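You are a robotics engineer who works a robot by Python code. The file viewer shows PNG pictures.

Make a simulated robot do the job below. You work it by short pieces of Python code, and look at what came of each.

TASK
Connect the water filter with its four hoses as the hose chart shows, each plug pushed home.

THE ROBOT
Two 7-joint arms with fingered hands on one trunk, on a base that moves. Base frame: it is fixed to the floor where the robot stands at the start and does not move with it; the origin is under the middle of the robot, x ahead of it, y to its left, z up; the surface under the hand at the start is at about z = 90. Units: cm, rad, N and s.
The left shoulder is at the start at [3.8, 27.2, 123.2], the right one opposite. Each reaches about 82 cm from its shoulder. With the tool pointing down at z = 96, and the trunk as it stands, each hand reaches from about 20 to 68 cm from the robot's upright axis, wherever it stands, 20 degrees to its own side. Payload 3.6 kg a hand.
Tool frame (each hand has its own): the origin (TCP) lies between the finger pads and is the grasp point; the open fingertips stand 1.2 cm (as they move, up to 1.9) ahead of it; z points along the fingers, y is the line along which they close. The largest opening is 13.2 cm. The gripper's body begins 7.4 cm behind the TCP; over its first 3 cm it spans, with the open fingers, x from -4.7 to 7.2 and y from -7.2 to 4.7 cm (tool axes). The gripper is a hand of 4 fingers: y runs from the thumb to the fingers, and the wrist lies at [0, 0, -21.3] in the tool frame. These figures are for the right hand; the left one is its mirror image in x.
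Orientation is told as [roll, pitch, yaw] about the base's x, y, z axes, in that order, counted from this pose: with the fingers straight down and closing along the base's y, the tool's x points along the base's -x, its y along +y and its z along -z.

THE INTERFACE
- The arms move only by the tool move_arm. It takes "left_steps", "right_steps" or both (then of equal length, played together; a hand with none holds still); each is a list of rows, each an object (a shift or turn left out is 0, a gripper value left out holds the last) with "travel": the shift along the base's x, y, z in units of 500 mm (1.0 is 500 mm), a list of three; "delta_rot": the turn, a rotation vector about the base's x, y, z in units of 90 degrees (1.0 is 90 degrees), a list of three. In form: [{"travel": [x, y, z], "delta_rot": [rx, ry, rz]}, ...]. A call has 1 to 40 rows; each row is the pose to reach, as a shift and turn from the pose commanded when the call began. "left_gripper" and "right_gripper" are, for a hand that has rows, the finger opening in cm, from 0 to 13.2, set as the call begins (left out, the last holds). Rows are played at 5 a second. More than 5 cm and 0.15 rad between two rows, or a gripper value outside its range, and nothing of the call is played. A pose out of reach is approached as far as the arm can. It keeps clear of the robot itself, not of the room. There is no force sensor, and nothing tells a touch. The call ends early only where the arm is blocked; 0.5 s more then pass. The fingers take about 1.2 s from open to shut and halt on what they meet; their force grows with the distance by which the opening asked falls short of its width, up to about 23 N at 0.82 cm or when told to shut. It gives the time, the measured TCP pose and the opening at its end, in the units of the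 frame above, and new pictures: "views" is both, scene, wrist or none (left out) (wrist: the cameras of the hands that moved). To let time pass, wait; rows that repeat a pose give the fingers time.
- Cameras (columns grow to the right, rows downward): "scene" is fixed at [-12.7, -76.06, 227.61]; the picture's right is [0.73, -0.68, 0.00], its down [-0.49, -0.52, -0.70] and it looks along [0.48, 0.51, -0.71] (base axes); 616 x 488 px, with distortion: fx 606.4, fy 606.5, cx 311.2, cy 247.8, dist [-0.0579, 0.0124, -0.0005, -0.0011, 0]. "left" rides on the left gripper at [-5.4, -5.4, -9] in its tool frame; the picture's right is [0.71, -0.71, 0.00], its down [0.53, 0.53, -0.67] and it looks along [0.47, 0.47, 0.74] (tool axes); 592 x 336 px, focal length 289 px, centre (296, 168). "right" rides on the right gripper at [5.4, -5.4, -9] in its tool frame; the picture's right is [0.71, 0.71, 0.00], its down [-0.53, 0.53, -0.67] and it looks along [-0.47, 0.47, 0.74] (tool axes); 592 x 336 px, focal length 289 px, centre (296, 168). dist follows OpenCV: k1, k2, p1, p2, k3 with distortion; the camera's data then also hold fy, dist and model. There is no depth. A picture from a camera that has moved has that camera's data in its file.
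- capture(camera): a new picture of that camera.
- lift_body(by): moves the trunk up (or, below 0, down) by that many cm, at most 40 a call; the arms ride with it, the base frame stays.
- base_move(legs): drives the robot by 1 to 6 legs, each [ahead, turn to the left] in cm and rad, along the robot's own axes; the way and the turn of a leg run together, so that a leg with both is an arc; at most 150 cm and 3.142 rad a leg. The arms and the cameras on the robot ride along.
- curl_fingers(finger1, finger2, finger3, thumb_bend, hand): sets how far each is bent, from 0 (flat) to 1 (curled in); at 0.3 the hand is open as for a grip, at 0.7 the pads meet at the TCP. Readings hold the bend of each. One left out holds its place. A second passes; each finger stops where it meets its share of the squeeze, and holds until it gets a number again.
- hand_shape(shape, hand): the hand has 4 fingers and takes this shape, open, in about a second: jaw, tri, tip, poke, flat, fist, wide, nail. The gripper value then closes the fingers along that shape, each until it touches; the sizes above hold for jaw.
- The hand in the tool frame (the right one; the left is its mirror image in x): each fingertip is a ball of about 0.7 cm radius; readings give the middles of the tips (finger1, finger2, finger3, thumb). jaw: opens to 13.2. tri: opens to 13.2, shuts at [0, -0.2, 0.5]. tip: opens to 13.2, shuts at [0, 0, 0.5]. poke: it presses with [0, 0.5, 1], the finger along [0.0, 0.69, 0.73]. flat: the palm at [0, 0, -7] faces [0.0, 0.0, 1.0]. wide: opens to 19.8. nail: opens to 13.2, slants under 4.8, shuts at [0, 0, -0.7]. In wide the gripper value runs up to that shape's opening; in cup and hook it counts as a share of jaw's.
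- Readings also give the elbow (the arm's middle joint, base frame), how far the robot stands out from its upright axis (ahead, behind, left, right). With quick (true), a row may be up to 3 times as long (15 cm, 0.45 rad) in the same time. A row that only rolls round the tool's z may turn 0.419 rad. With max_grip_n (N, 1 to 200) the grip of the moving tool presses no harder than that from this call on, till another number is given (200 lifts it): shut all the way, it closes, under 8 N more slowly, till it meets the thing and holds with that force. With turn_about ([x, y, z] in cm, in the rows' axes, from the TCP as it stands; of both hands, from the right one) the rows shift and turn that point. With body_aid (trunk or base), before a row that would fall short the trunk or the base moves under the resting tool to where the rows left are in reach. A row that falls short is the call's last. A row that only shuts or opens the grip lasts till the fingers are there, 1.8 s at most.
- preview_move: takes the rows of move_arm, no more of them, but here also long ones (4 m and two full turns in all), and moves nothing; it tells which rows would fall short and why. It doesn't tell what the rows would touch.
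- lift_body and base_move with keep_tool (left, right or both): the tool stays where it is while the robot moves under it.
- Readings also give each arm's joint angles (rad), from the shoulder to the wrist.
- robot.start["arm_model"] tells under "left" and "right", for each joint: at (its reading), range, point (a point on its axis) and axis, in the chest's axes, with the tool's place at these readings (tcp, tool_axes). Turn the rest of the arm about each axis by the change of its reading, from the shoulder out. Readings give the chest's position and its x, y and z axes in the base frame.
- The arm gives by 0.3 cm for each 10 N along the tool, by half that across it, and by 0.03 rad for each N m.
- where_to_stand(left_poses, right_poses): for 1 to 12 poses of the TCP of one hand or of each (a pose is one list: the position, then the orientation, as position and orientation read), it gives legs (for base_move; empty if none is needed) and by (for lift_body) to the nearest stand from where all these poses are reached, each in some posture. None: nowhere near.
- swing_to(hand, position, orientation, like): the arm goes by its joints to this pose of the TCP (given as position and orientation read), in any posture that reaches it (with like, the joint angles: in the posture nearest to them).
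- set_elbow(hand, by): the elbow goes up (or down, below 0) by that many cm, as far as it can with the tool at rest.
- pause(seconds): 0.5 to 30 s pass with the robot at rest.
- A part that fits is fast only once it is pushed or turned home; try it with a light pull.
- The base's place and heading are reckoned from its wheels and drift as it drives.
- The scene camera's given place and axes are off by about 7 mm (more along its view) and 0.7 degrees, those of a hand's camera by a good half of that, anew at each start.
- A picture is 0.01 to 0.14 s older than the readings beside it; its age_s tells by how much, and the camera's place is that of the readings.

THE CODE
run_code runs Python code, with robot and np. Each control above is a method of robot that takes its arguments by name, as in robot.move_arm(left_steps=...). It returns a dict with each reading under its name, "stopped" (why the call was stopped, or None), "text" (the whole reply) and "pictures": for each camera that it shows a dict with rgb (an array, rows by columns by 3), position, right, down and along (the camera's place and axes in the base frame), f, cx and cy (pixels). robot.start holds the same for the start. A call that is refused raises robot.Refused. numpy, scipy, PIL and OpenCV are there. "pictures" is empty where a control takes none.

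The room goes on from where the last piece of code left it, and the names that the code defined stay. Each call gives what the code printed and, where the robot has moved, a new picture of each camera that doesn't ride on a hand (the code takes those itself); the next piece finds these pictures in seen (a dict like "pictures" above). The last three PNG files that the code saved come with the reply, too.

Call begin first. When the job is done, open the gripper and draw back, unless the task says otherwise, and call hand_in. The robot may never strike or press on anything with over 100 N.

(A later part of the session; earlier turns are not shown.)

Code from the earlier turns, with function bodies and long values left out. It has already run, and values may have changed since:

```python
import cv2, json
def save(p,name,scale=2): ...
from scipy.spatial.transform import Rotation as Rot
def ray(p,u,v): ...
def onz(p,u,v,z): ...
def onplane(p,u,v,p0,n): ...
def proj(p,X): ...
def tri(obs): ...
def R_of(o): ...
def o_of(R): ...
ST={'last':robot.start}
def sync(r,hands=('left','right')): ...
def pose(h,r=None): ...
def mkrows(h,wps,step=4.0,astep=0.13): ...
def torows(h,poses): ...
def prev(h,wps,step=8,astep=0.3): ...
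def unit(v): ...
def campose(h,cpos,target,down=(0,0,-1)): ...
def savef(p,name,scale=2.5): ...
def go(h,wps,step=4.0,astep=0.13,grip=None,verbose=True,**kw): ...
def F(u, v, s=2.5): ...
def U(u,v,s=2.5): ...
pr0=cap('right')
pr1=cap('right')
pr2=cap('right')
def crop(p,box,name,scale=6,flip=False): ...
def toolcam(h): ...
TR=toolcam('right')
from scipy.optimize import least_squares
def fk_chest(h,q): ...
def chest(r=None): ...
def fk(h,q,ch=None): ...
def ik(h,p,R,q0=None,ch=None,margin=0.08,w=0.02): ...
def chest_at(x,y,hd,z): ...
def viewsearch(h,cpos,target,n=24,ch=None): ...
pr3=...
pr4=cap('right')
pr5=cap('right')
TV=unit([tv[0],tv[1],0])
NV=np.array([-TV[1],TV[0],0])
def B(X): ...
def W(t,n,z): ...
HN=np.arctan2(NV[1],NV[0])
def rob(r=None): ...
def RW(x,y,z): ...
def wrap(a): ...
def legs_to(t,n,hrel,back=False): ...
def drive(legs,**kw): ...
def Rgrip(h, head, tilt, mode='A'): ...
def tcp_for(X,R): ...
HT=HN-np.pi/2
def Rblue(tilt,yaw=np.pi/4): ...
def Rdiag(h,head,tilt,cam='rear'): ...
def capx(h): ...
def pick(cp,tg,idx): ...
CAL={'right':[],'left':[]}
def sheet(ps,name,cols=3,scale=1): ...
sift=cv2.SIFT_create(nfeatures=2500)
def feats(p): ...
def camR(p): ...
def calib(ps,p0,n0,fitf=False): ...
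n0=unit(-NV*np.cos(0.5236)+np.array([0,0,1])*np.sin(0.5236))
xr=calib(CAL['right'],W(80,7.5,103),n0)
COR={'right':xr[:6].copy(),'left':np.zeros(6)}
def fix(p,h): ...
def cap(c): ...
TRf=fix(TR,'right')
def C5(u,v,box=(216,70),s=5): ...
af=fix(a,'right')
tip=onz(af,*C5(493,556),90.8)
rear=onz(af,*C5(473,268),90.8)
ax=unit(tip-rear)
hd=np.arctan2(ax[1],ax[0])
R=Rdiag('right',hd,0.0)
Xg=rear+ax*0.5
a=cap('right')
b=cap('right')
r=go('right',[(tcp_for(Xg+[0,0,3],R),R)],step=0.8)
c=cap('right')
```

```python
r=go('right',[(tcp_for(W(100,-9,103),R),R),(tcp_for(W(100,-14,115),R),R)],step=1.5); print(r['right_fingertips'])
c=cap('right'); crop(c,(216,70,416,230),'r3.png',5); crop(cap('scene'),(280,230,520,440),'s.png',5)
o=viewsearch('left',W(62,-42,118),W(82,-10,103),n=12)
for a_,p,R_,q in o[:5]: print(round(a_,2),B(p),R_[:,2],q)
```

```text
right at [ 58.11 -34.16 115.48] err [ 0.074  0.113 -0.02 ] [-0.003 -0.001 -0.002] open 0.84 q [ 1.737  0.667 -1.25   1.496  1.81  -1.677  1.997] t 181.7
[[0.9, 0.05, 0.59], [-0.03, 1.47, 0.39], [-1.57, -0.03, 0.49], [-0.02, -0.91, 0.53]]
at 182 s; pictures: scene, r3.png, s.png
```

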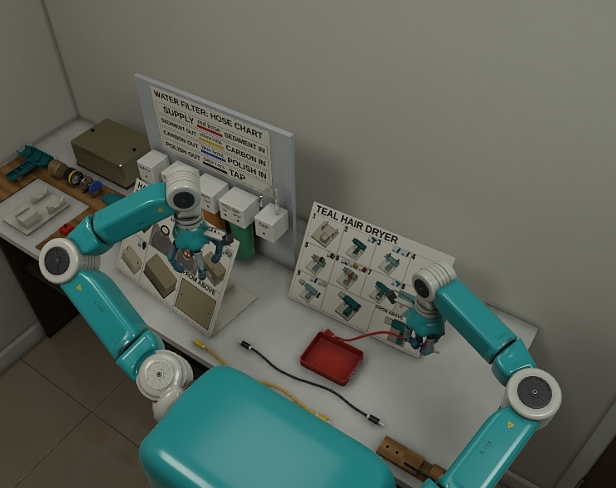

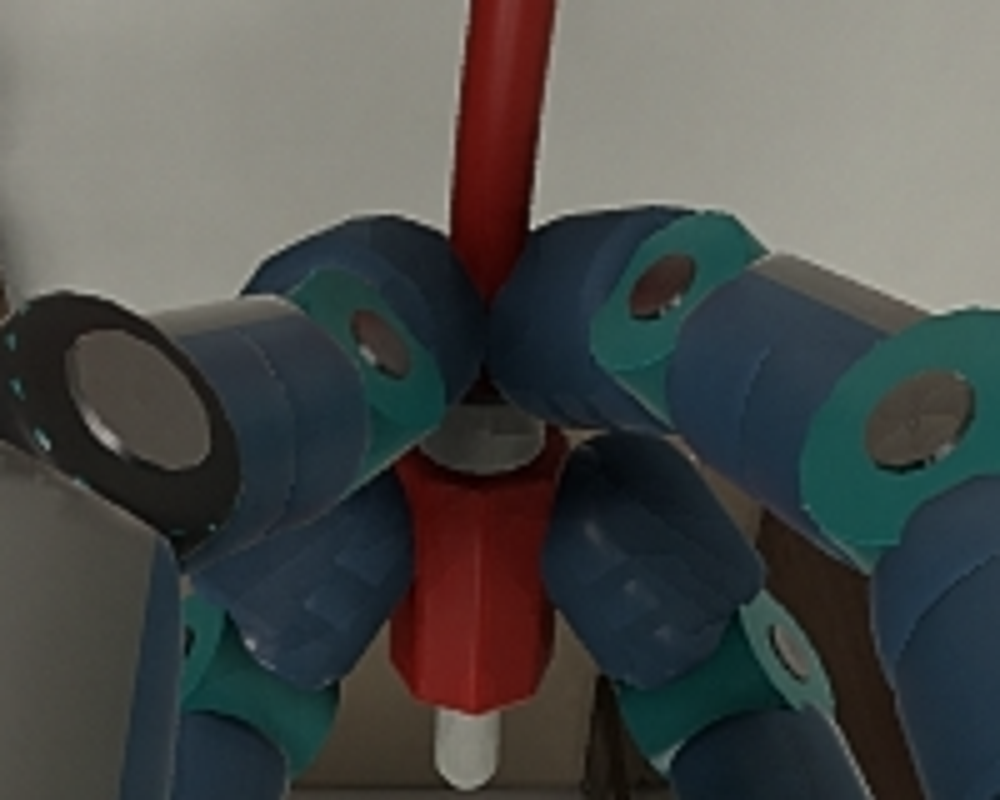

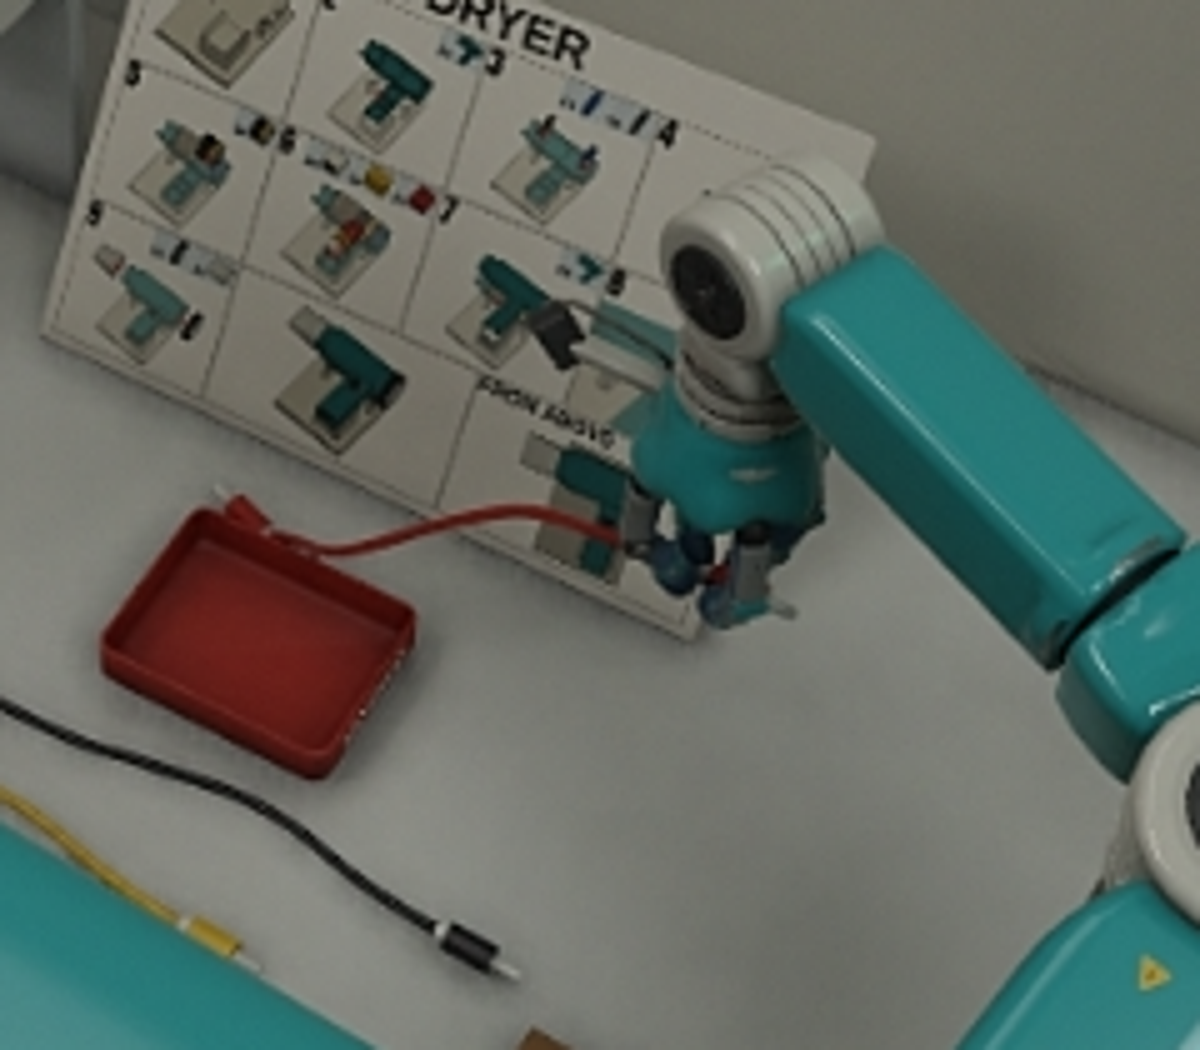

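```python
r=go('right',[(tcp_for(W(100,-7,117),R),R),(tcp_for(W(98,-6,123),R),R),(tcp_for(W(80,-6.5,123),R),R)],step=1.5); print(r['right_fingertips'])
r=robot.pause(seconds=1); ST['last']=r
crop(cap('scene'),(240,200,480,410),'s.png',5); save(cap('right'),'r.png',2)
```

```text
!! None err [  3.178 -12.085  -0.07 ] [-0.002  0.001 -0.004]
clock: 185.0
right_position: [64.0, -25.18, 123.43]
right_orientation: [0.0, -0.002, -2.143]
right_opening: 0.84
right_shape: jaw
right_bend: [0.68, 0.66, 0.65, 0.69]
right_fingertips: [[0.9, 0.05, 0.59], [-0.03, 1.47, 0.39], [-1.57, -0.03, 0.49], [-0.02, -0.91, 0.53]]
right_joint angles: [2.0, 0.126, -1.232, 0.349, 1.737, -1.871, 1.463]
right_elbow: [44.44, -44.67, 136.23]
right hand out of reach, approached as far as the arm can: row 15 (row 15: the arm would meet the robot's body; short by 1.5 cm and 0.0 rad)
right joints allow a turn about the tool's z of: [0.0, -4.363]
trunk travel left (down, up): [-50.7, 16.9]
robot x, y, heading: [10.47, -36.27, 0.216]
stands out: [59.6, 26.0, 63.3, 35.3]
chest position: [10.83, -36.03, 122.87]
chest axes: [[0.9766, 0.2147, -0.0098], [-0.2147, 0.9767, 0.0001], [0.0096, 0.002, 1.0]]
Traceback (most recent call last):
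  File "code40", line 2, in <module>
    r=go('right',[(tcp_for(W(100,-7,117),R),R),(tcp_for(W(98,-6,123),R),R),(tcp_for(W(80,-6.5,123),R),R)],step=1.5); print(r['right_fingertips'])
  File "code7", line 14, in go
    sync(r,[h]); raise RuntimeError('move fell short')
                 ^^^^^^^^^^^^^^^^^^^^^^^^^^^^^^^^^^^^^
RuntimeError: move fell short
at 185 s; pictures: scene
```

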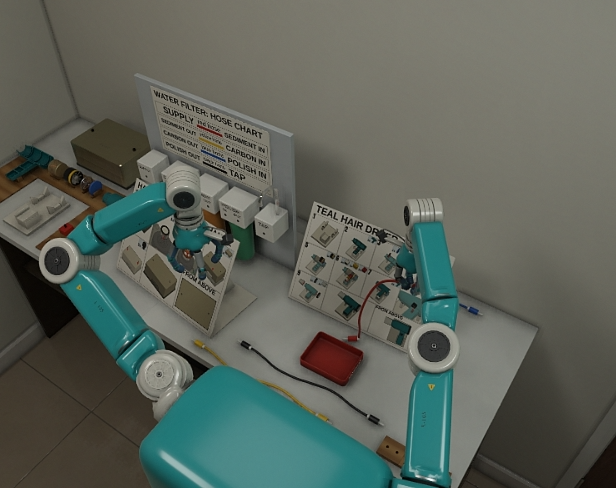

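```python
r=drive([[0,0.8]],keep_tool='right'); print(r['right_position'],r['right_joint angles'],r['right_fingertips'])
crop(cap('scene'),(240,200,480,410),'s.png',5); a=cap('right'); save(a,'r.png',2)
```

```text
stopped None robot B [ 94.186 -57.98 ] hrel 0.797 t 194.4 [45.3, 25.0, 63.5, 61.2]
[63.74, -24.91, 123.5] [1.695, 1.536, -1.155, 1.906, 2.035, -1.836, 2.407] [[0.9, 0.05, 0.59], [-0.03, 1.47, 0.39], [-1.57, -0.03, 0.49], [-0.02, -0.91, 0.53]]
at 195 s; pictures: scene, s.png, r.png
```

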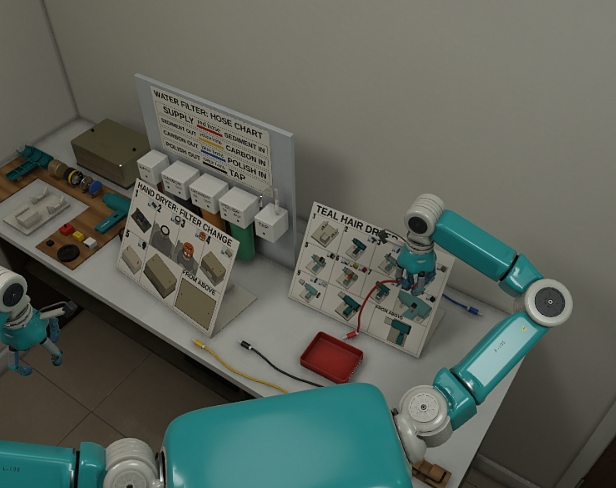

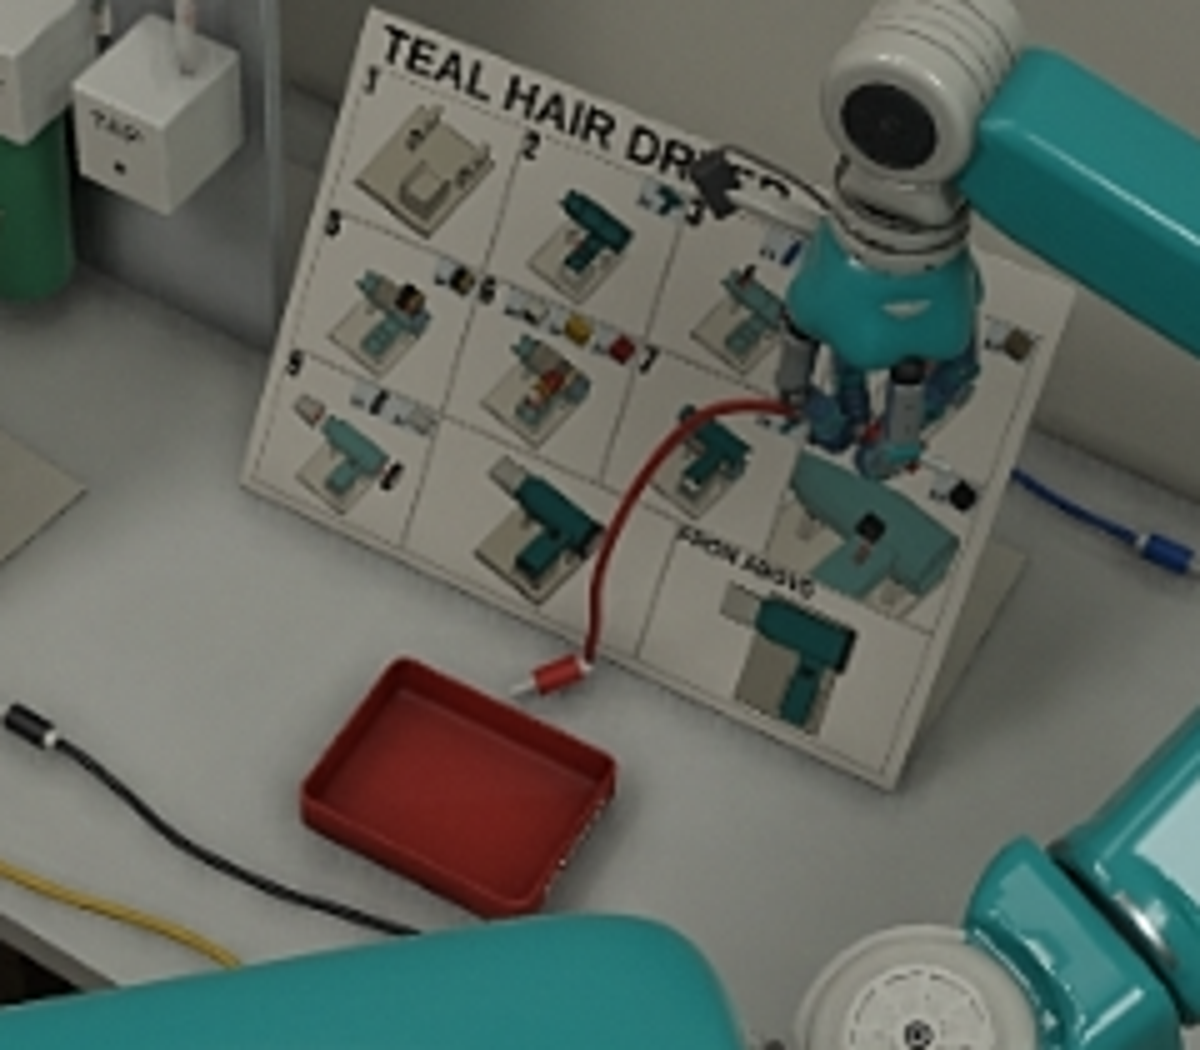

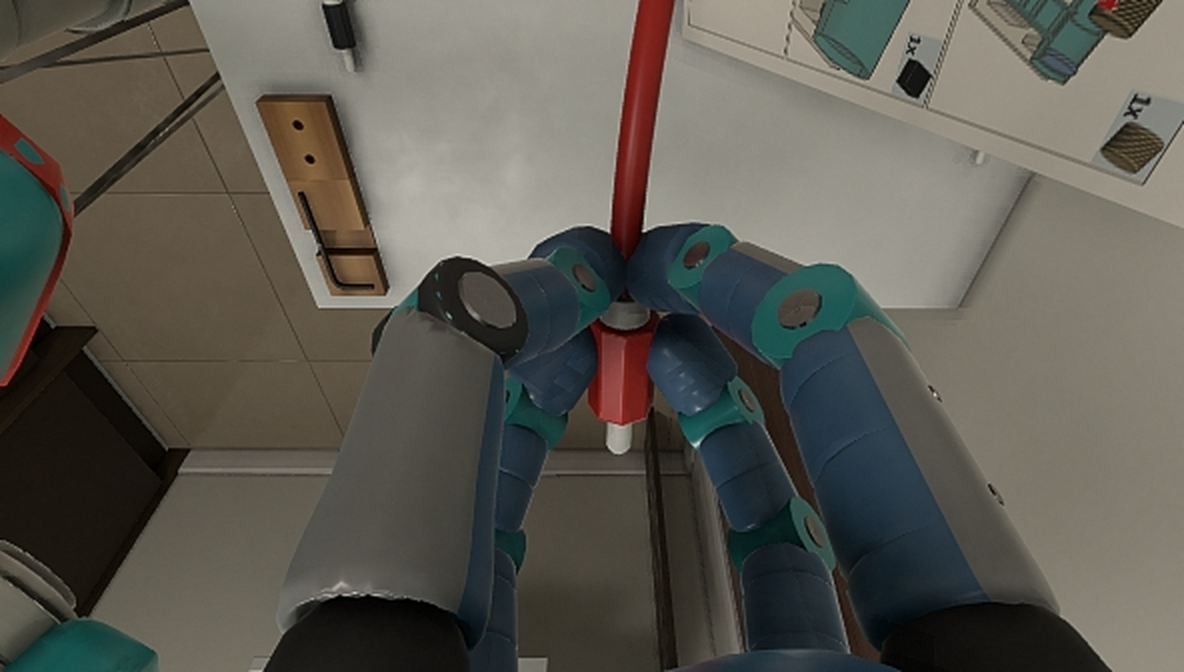

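```python
for n,(u,v) in dict(cornerBack=(958,307),cornerFront=(318,306),holder=(332,96),blacktip=(352,70)).items(): print(n,B(onz(a,*U(u,v,2),90.75 if n=='blacktip' else 90.1)))
print(B(onz(fix(pr3,'right'),*U(884,0),90.1)),B(onz(fix(pr3,'right'),*U(915,0),90.1)),B(onz(fix(pr2,'right'),*U(35,505),90.1)),B(onz(fix(pr2,'right'),*U(552,75),90.75)))
R=Rdiag('right',HT,0.0)
wp=[(tcp_for(W(92,-7,129),R),R),(tcp_for(W(70,-8,129),R),R)]
rr=prev('right',wp)
```

```text
cornerBack [118.905  27.411  90.1  ]
cornerFront [119.079 -32.875  90.1  ]
holder [ 99.572 -25.601  90.1  ]
blacktip [ 97.584 -23.399  90.75 ]
[119.604  28.247  90.1  ] [120.286  25.992  90.1  ] [119.845  27.896  90.1  ] [ 98.133 -22.808  90.75 ]
every row is in reach
right fingertips at the last pose, as now bent (base frame): [[57.6, -2.8, 128.9], [58.4, -4.4, 129.1], [56.3, -4.9, 129.1], [56.4, -3.1, 128.9]]
at 195 s; pictures: scene
```

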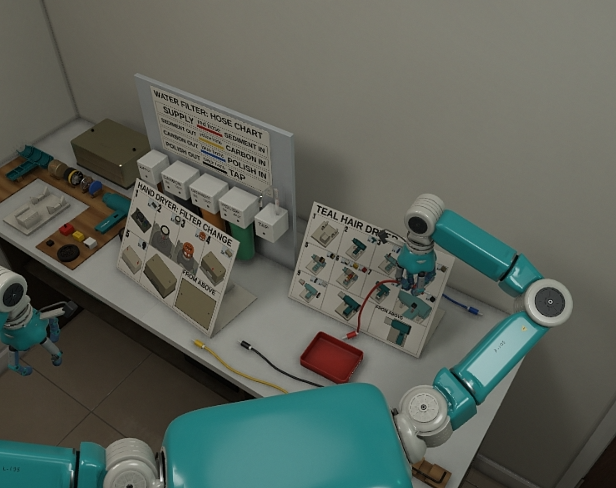

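```python
r=go('right',wp,step=1.2); r=robot.pause(seconds=2); ST['last']=r
crop(cap('scene'),(220,180,460,390),'s.png',5)
```

```text
right at [ 57.19  -3.59 129.34] err [ 0.09   0.103 -0.16 ] [-0.     0.001 -0.002] open 0.84 q [ 1.998  0.789 -1.391  1.052  1.983 -1.881  2.327] t 200.0
at 203 s; pictures: scene, s.png
```

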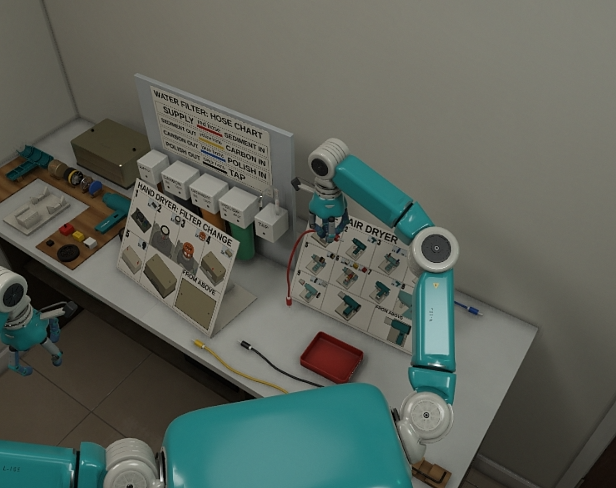

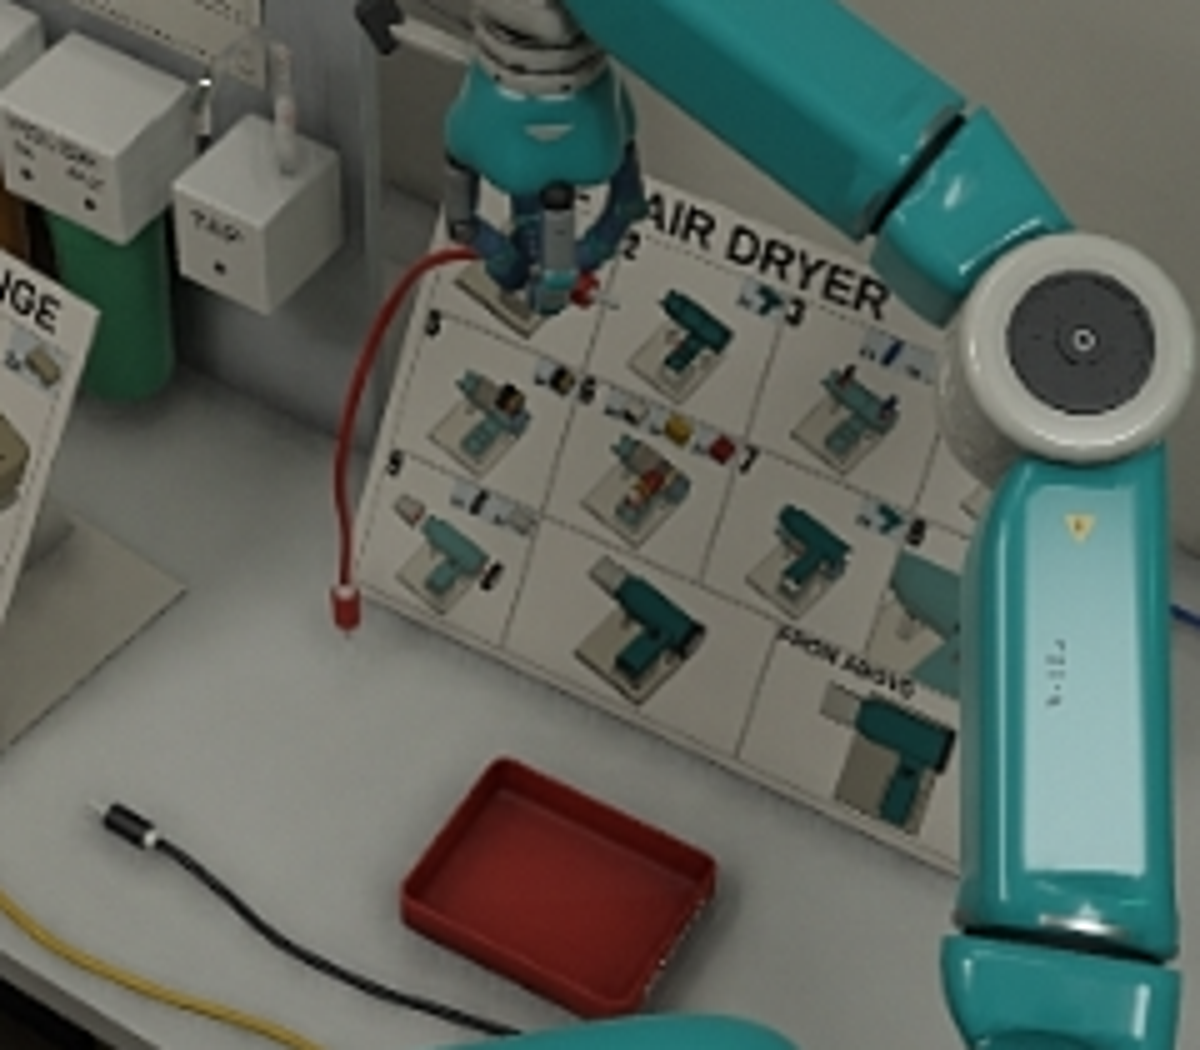

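```python
wp=[(tcp_for(W(*x),R),R) for x in [(71,-9,124.5),(80,-8,118),(89,-7,107),(94,-6.5,96),(94.5,-6.5,91.3)]]
r=go('right',wp,step=1.2)
crop(cap('scene'),(220,220,460,430),'s.png',5)
```

```text
right at [ 64.25 -27.01  91.72] err [ 0.151  0.21  -0.08 ] [-0.     0.001 -0.002] open 0.84 q [ 1.236  1.454 -1.649  2.107  1.428 -1.061  2.517] t 211.7
at 212 s; pictures: scene, s.png
```

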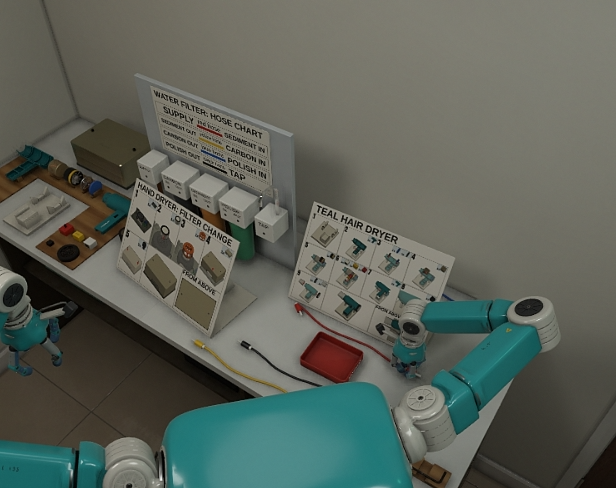

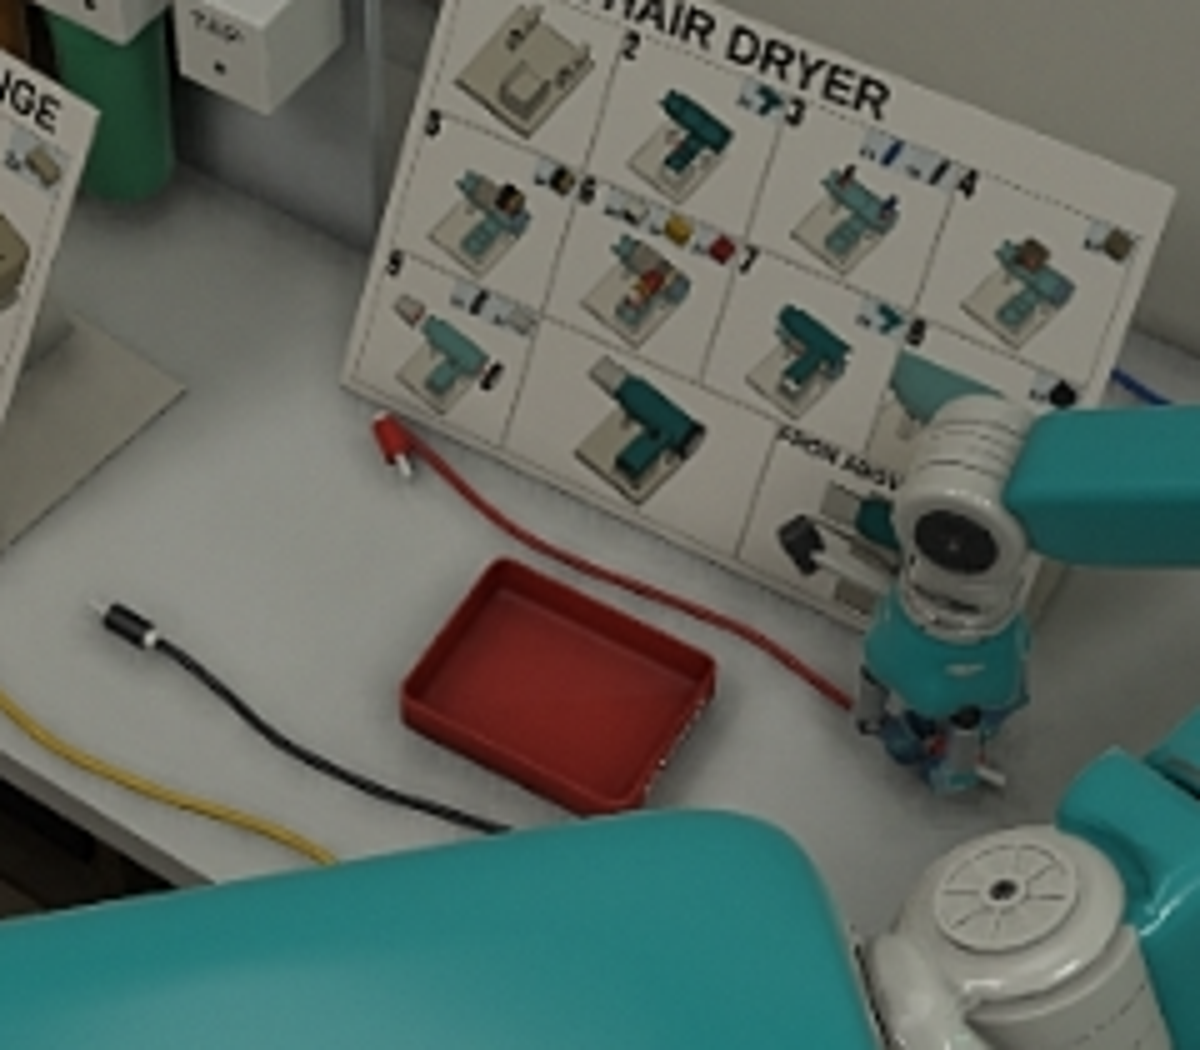

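```python
r=go('right',[(tcp_for(W(94.5,-6.5,91.0),R),R)],step=1.2)
r=go('right',[(None,None)],grip=4)
r=go('right',[(tcp_for(W(94,-9,106),R),R)],step=3)
R2=Rdiag('right',HN+np.pi/2-0.9,0.0)
r=go('right',[(tcp_for(W(72,-14,108),R2),R2)],grip=10)
a=cap('right'); savef(a,'r.png',2.5); crop(cap('scene'),(220,220,460,430),'s.png',5)
```

```text
right at [ 64.15 -27.07  91.35] err [ 0.051  0.15  -0.15 ] [-0.     0.001 -0.002] open 0.84 q [ 1.23   1.45  -1.649  2.103  1.422 -1.056  2.519] t 212.2
right at [ 64.14 -27.07  91.37] err [ 0.041  0.15  -0.13 ] [-0.     0.001 -0.002] open 4.07 q [ 1.23   1.45  -1.649  2.103  1.422 -1.058  2.519] t 213.5
right at [ 61.54 -27.12 106.56] err [-0.011  0.178  0.06 ] [0.001 0.    0.   ] open 4.02 q [ 1.524  1.618 -1.485  2.258  1.759 -1.36   2.51 ] t 215.2
right at [ 51.76  -6.82 108.44] err [ 0.053  0.177 -0.06 ] [-0.005 -0.003 -0.001] open 9.83 q [ 1.618  0.874 -1.375  1.698  1.754 -1.513  0.489] t 219.2
at 219 s; pictures: scene, r.png, s.png
```

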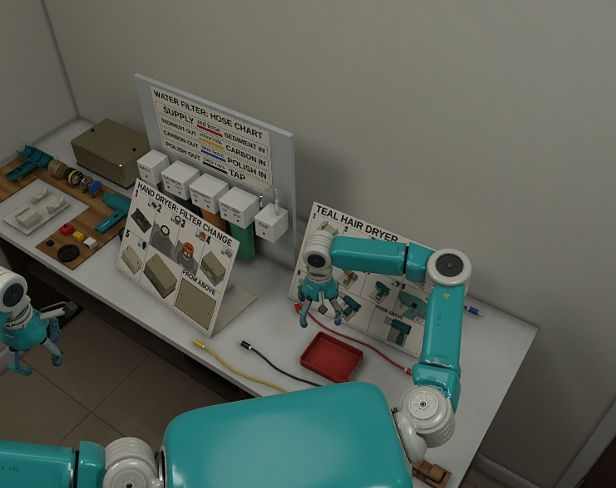

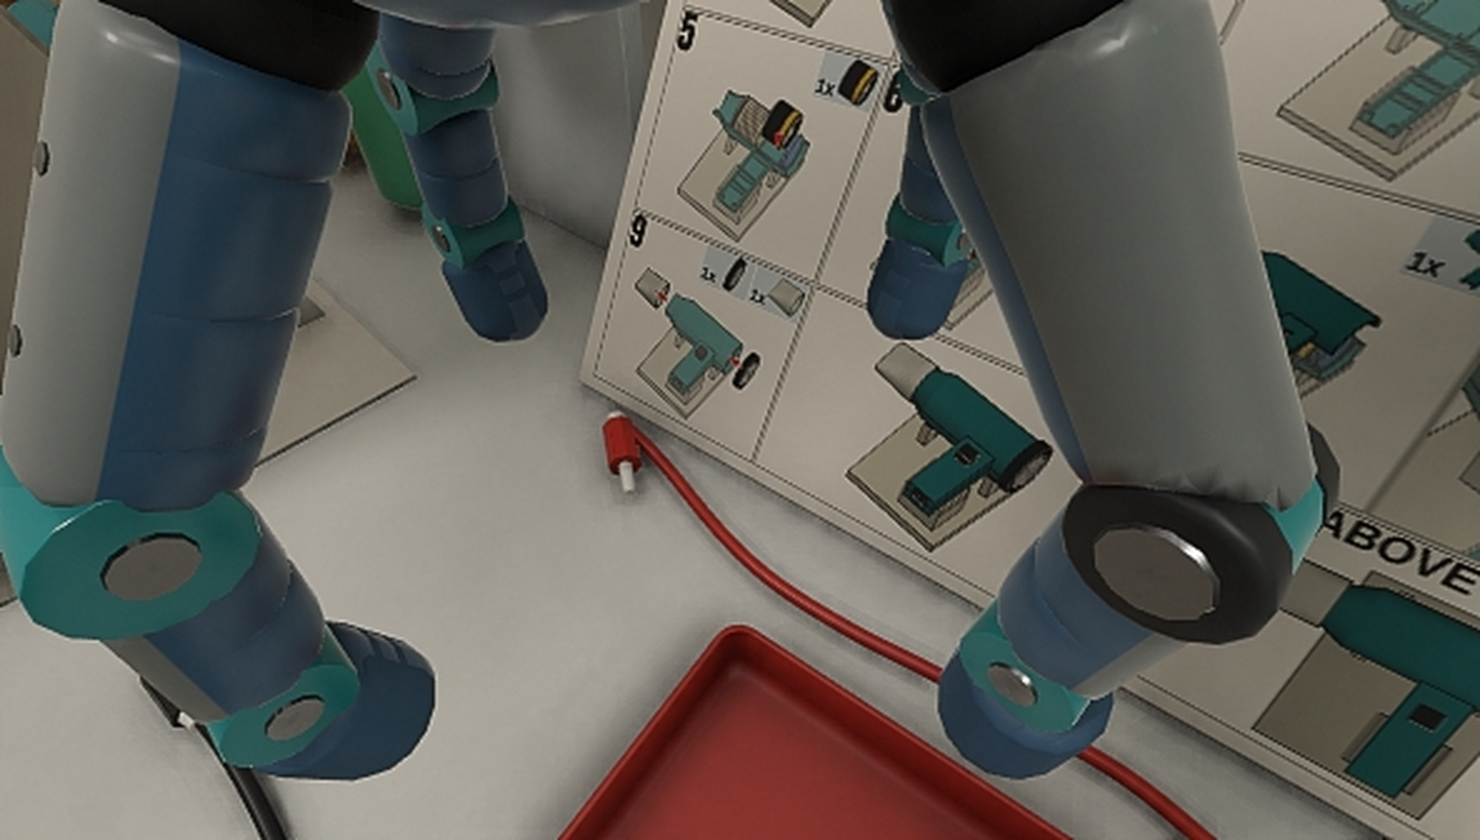

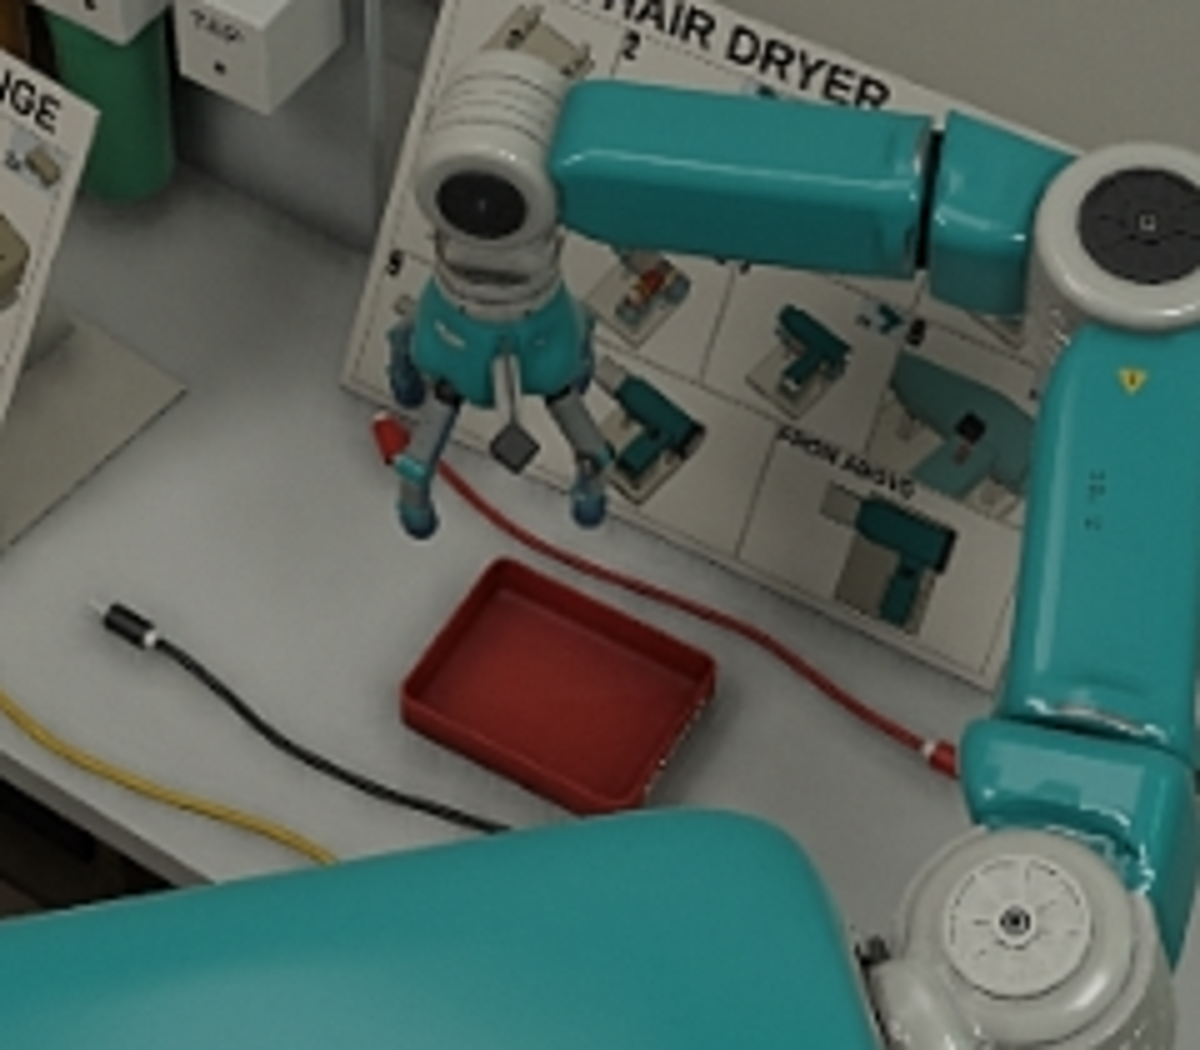

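```python
Rb=Rot.from_rotvec(TV*0.17).as_matrix()@Rdiag('right',HT,-0.17,'front')
print(Rb[:,2]@NV,Rb[:,2]@TV)
wp=[(tcp_for(W(90,-12,116),Rb),Rb),(tcp_for(W(108,-4,114),Rb),Rb),(tcp_for(W(106,17,104),Rb),Rb)]
q=ST['last']['right_joint angles']
for p,R_ in wp+[(tcp_for(W(102,22.8,91),Rb),Rb)]:
    q,e=ik('right',p,R_,q0=q); pts=fk('right',q)[2]; print(round(e,2),q,'el',B(pts[3]),'wr',B(pts[5]))
rr=prev('right',wp+[(tcp_for(W(102,22.8,91),Rb),Rb)])
```

```text
0.1667435460704072 -0.16918234906699606
0.0 [ 1.63   1.59  -1.196  2.364  1.8   -1.483 -0.421] el [121.471  -7.659 135.605] wr [ 93.689 -15.633 137.17 ]
0.0 [ 1.595  2.276 -1.454  2.327  1.848 -1.34  -1.192] el [137.118 -21.439 134.341] wr [111.69   -7.635 135.169]
0.0 [ 1.325  1.744 -1.596  1.471  1.892 -1.056 -1.634] el [126.54   -9.111 132.146] wr [109.689  13.363 125.169]
0.0 [ 1.087  1.335 -1.567  0.967  2.003 -0.895 -1.832] el [117.766  -4.546 123.56 ] wr [105.689  19.163 112.169]
every row is in reach
right fingertips at the last pose, as now bent (base frame): [[91.6, -32.4, 89.6], [89.5, -24.8, 90.9], [97.3, -23.0, 92.3], [99.2, -30.7, 91.0]]
at 219 s; pictures: scene
```

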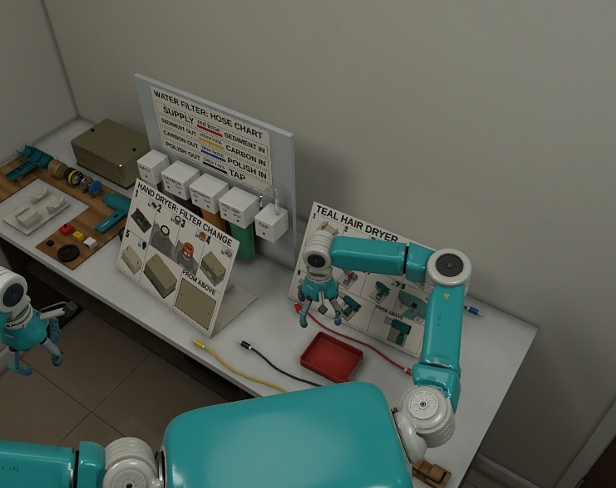

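```python
r=go('right',wp,grip=3.6,step=3)
a=cap('right')
r=go('right',[(tcp_for(W(104,21,97),Rb),Rb)],step=2)
b=cap('right'); save(a,'r1.png',2.5); save(b,'r2.png',2.5); print(B(r['right_elbow']))
```

```text
right at [ 89.7  -33.03 104.35] err [ 0.172  0.182 -0.136] [ 0.001  0.001 -0.007] open 3.55 q [ 1.283  1.747 -1.536  1.466  1.887 -1.073 -1.632] t 224.3
right at [ 93.01 -30.18  97.38] err [ 0.038  0.179 -0.106] [ 0.003  0.    -0.007] open 3.55 q [ 1.22   1.531 -1.625  1.199  1.972 -0.949 -1.747] t 225.6
[121.899  -6.06  128.1  ]
at 226 s; pictures: scene, r1.png, r2.png
```

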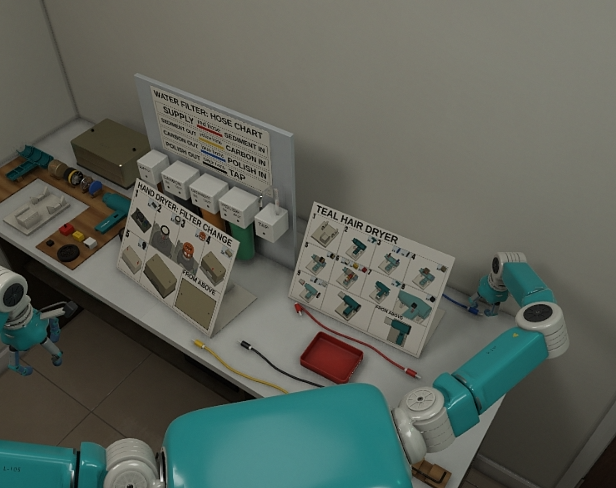

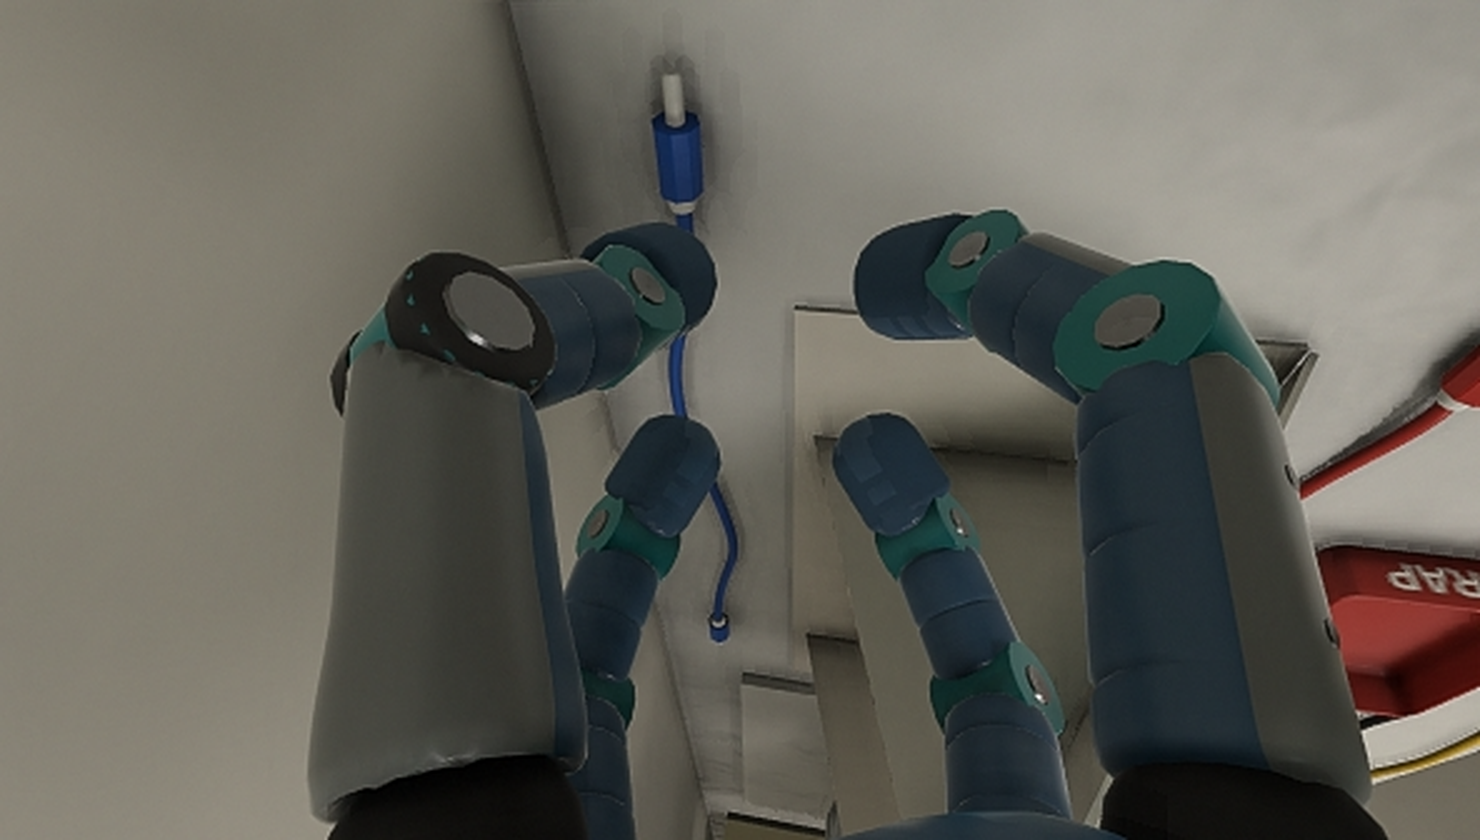

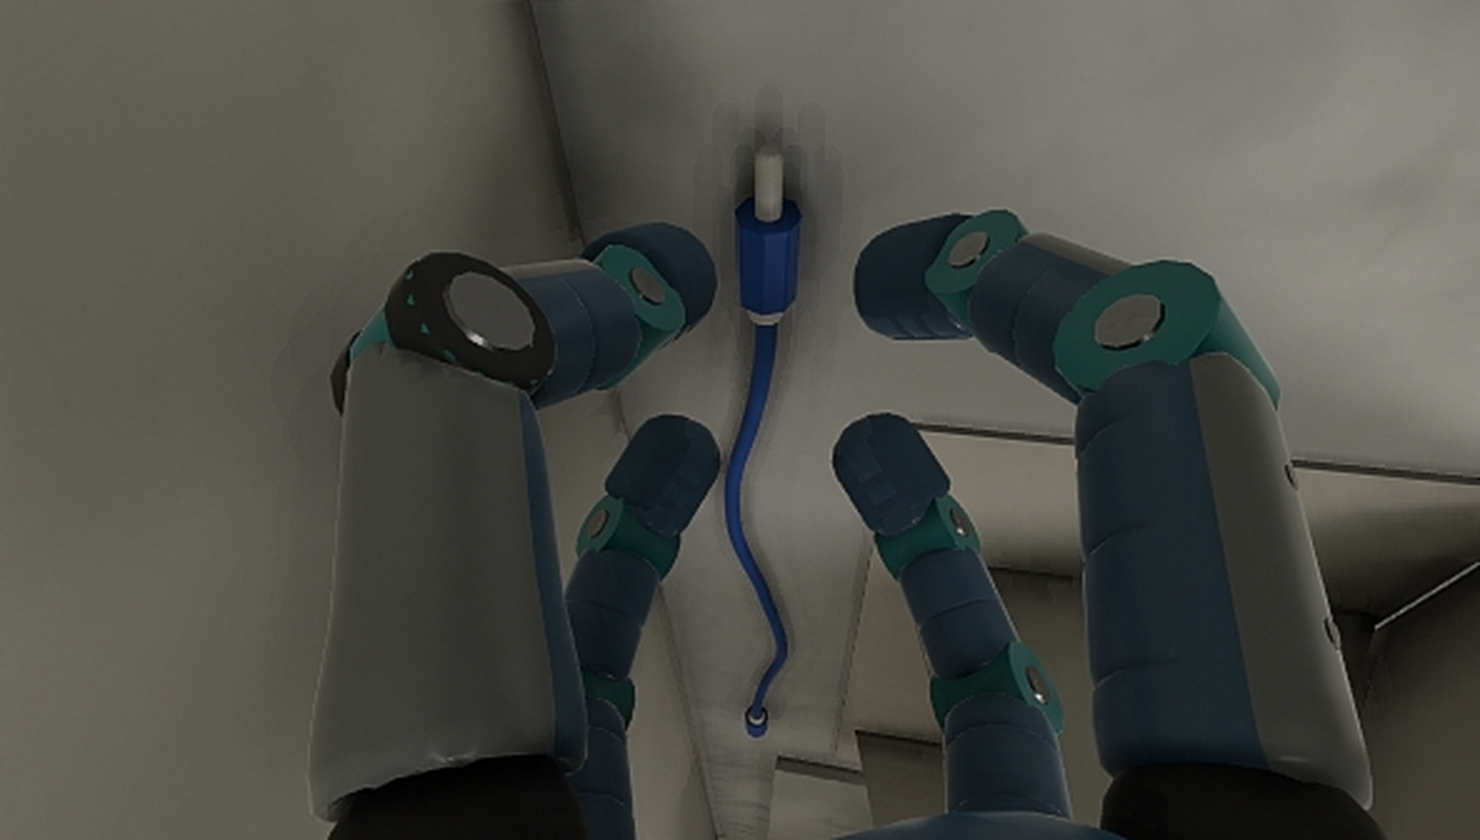

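```python
Xt,e=tri([(a,*U(672,76)),(b,*U(768,150))]); print(B(Xt),e)
Xf,e=tri([(a,*U(675,122)),(b,*U(768,214))]); print(B(Xf),e)
tip=onz(b,*U(768,150),90.8); rear=onz(b,*U(765,318),90.8); print(B(tip),B(rear),'wall',B(onz(b,*U(530,0),90.1)),B(onz(b,*U(690,700),90.1)),'far plug',B(onz(b,*U(757,725),90.8)))
ax=unit(tip-rear); hd=np.arctan2(ax[1],ax[0]); print(hd-HT)
Rb=Rot.from_rotvec(TV*0.12).as_matrix()@Rdiag('right',hd,-0.12,'front')
Xg=tip-ax*4.0; Xg[2]=91.2; print(B(Xg))
r=go('right',[(tcp_for(Xg+[0,0,2.2]-NV*0.2,Rb),Rb)],step=1.5)
c=cap('right'); save(c,'r2.png',2.5); crop(cap('scene'),(400,230,580,380),'s.png',6); print(B(fk('right',r['right_joint angles'])[2][5]))
```

```text
[103.542  22.339  89.731] [0.041 0.041]
[102.426  22.168  90.535] [0.001 0.001]
[104.248  22.176  90.8  ] [99.303 22.128 90.8  ] wall [106.635  27.168  90.1  ] [61.119 26.662 90.1  ] far plug [60.514 21.81  90.8  ]
0.009538772466126444
[100.248  22.137  91.2  ]
right at [ 93.15 -26.29  93.81] err [ 0.094  0.173 -0.083] [-0.    -0.001  0.001] open 3.55 q [ 1.201  1.325 -1.616  0.97   1.979 -1.026 -1.777] t 226.9
[102.918  19.426 115.175]
at 227 s; pictures: scene, r2.png, s.png
```

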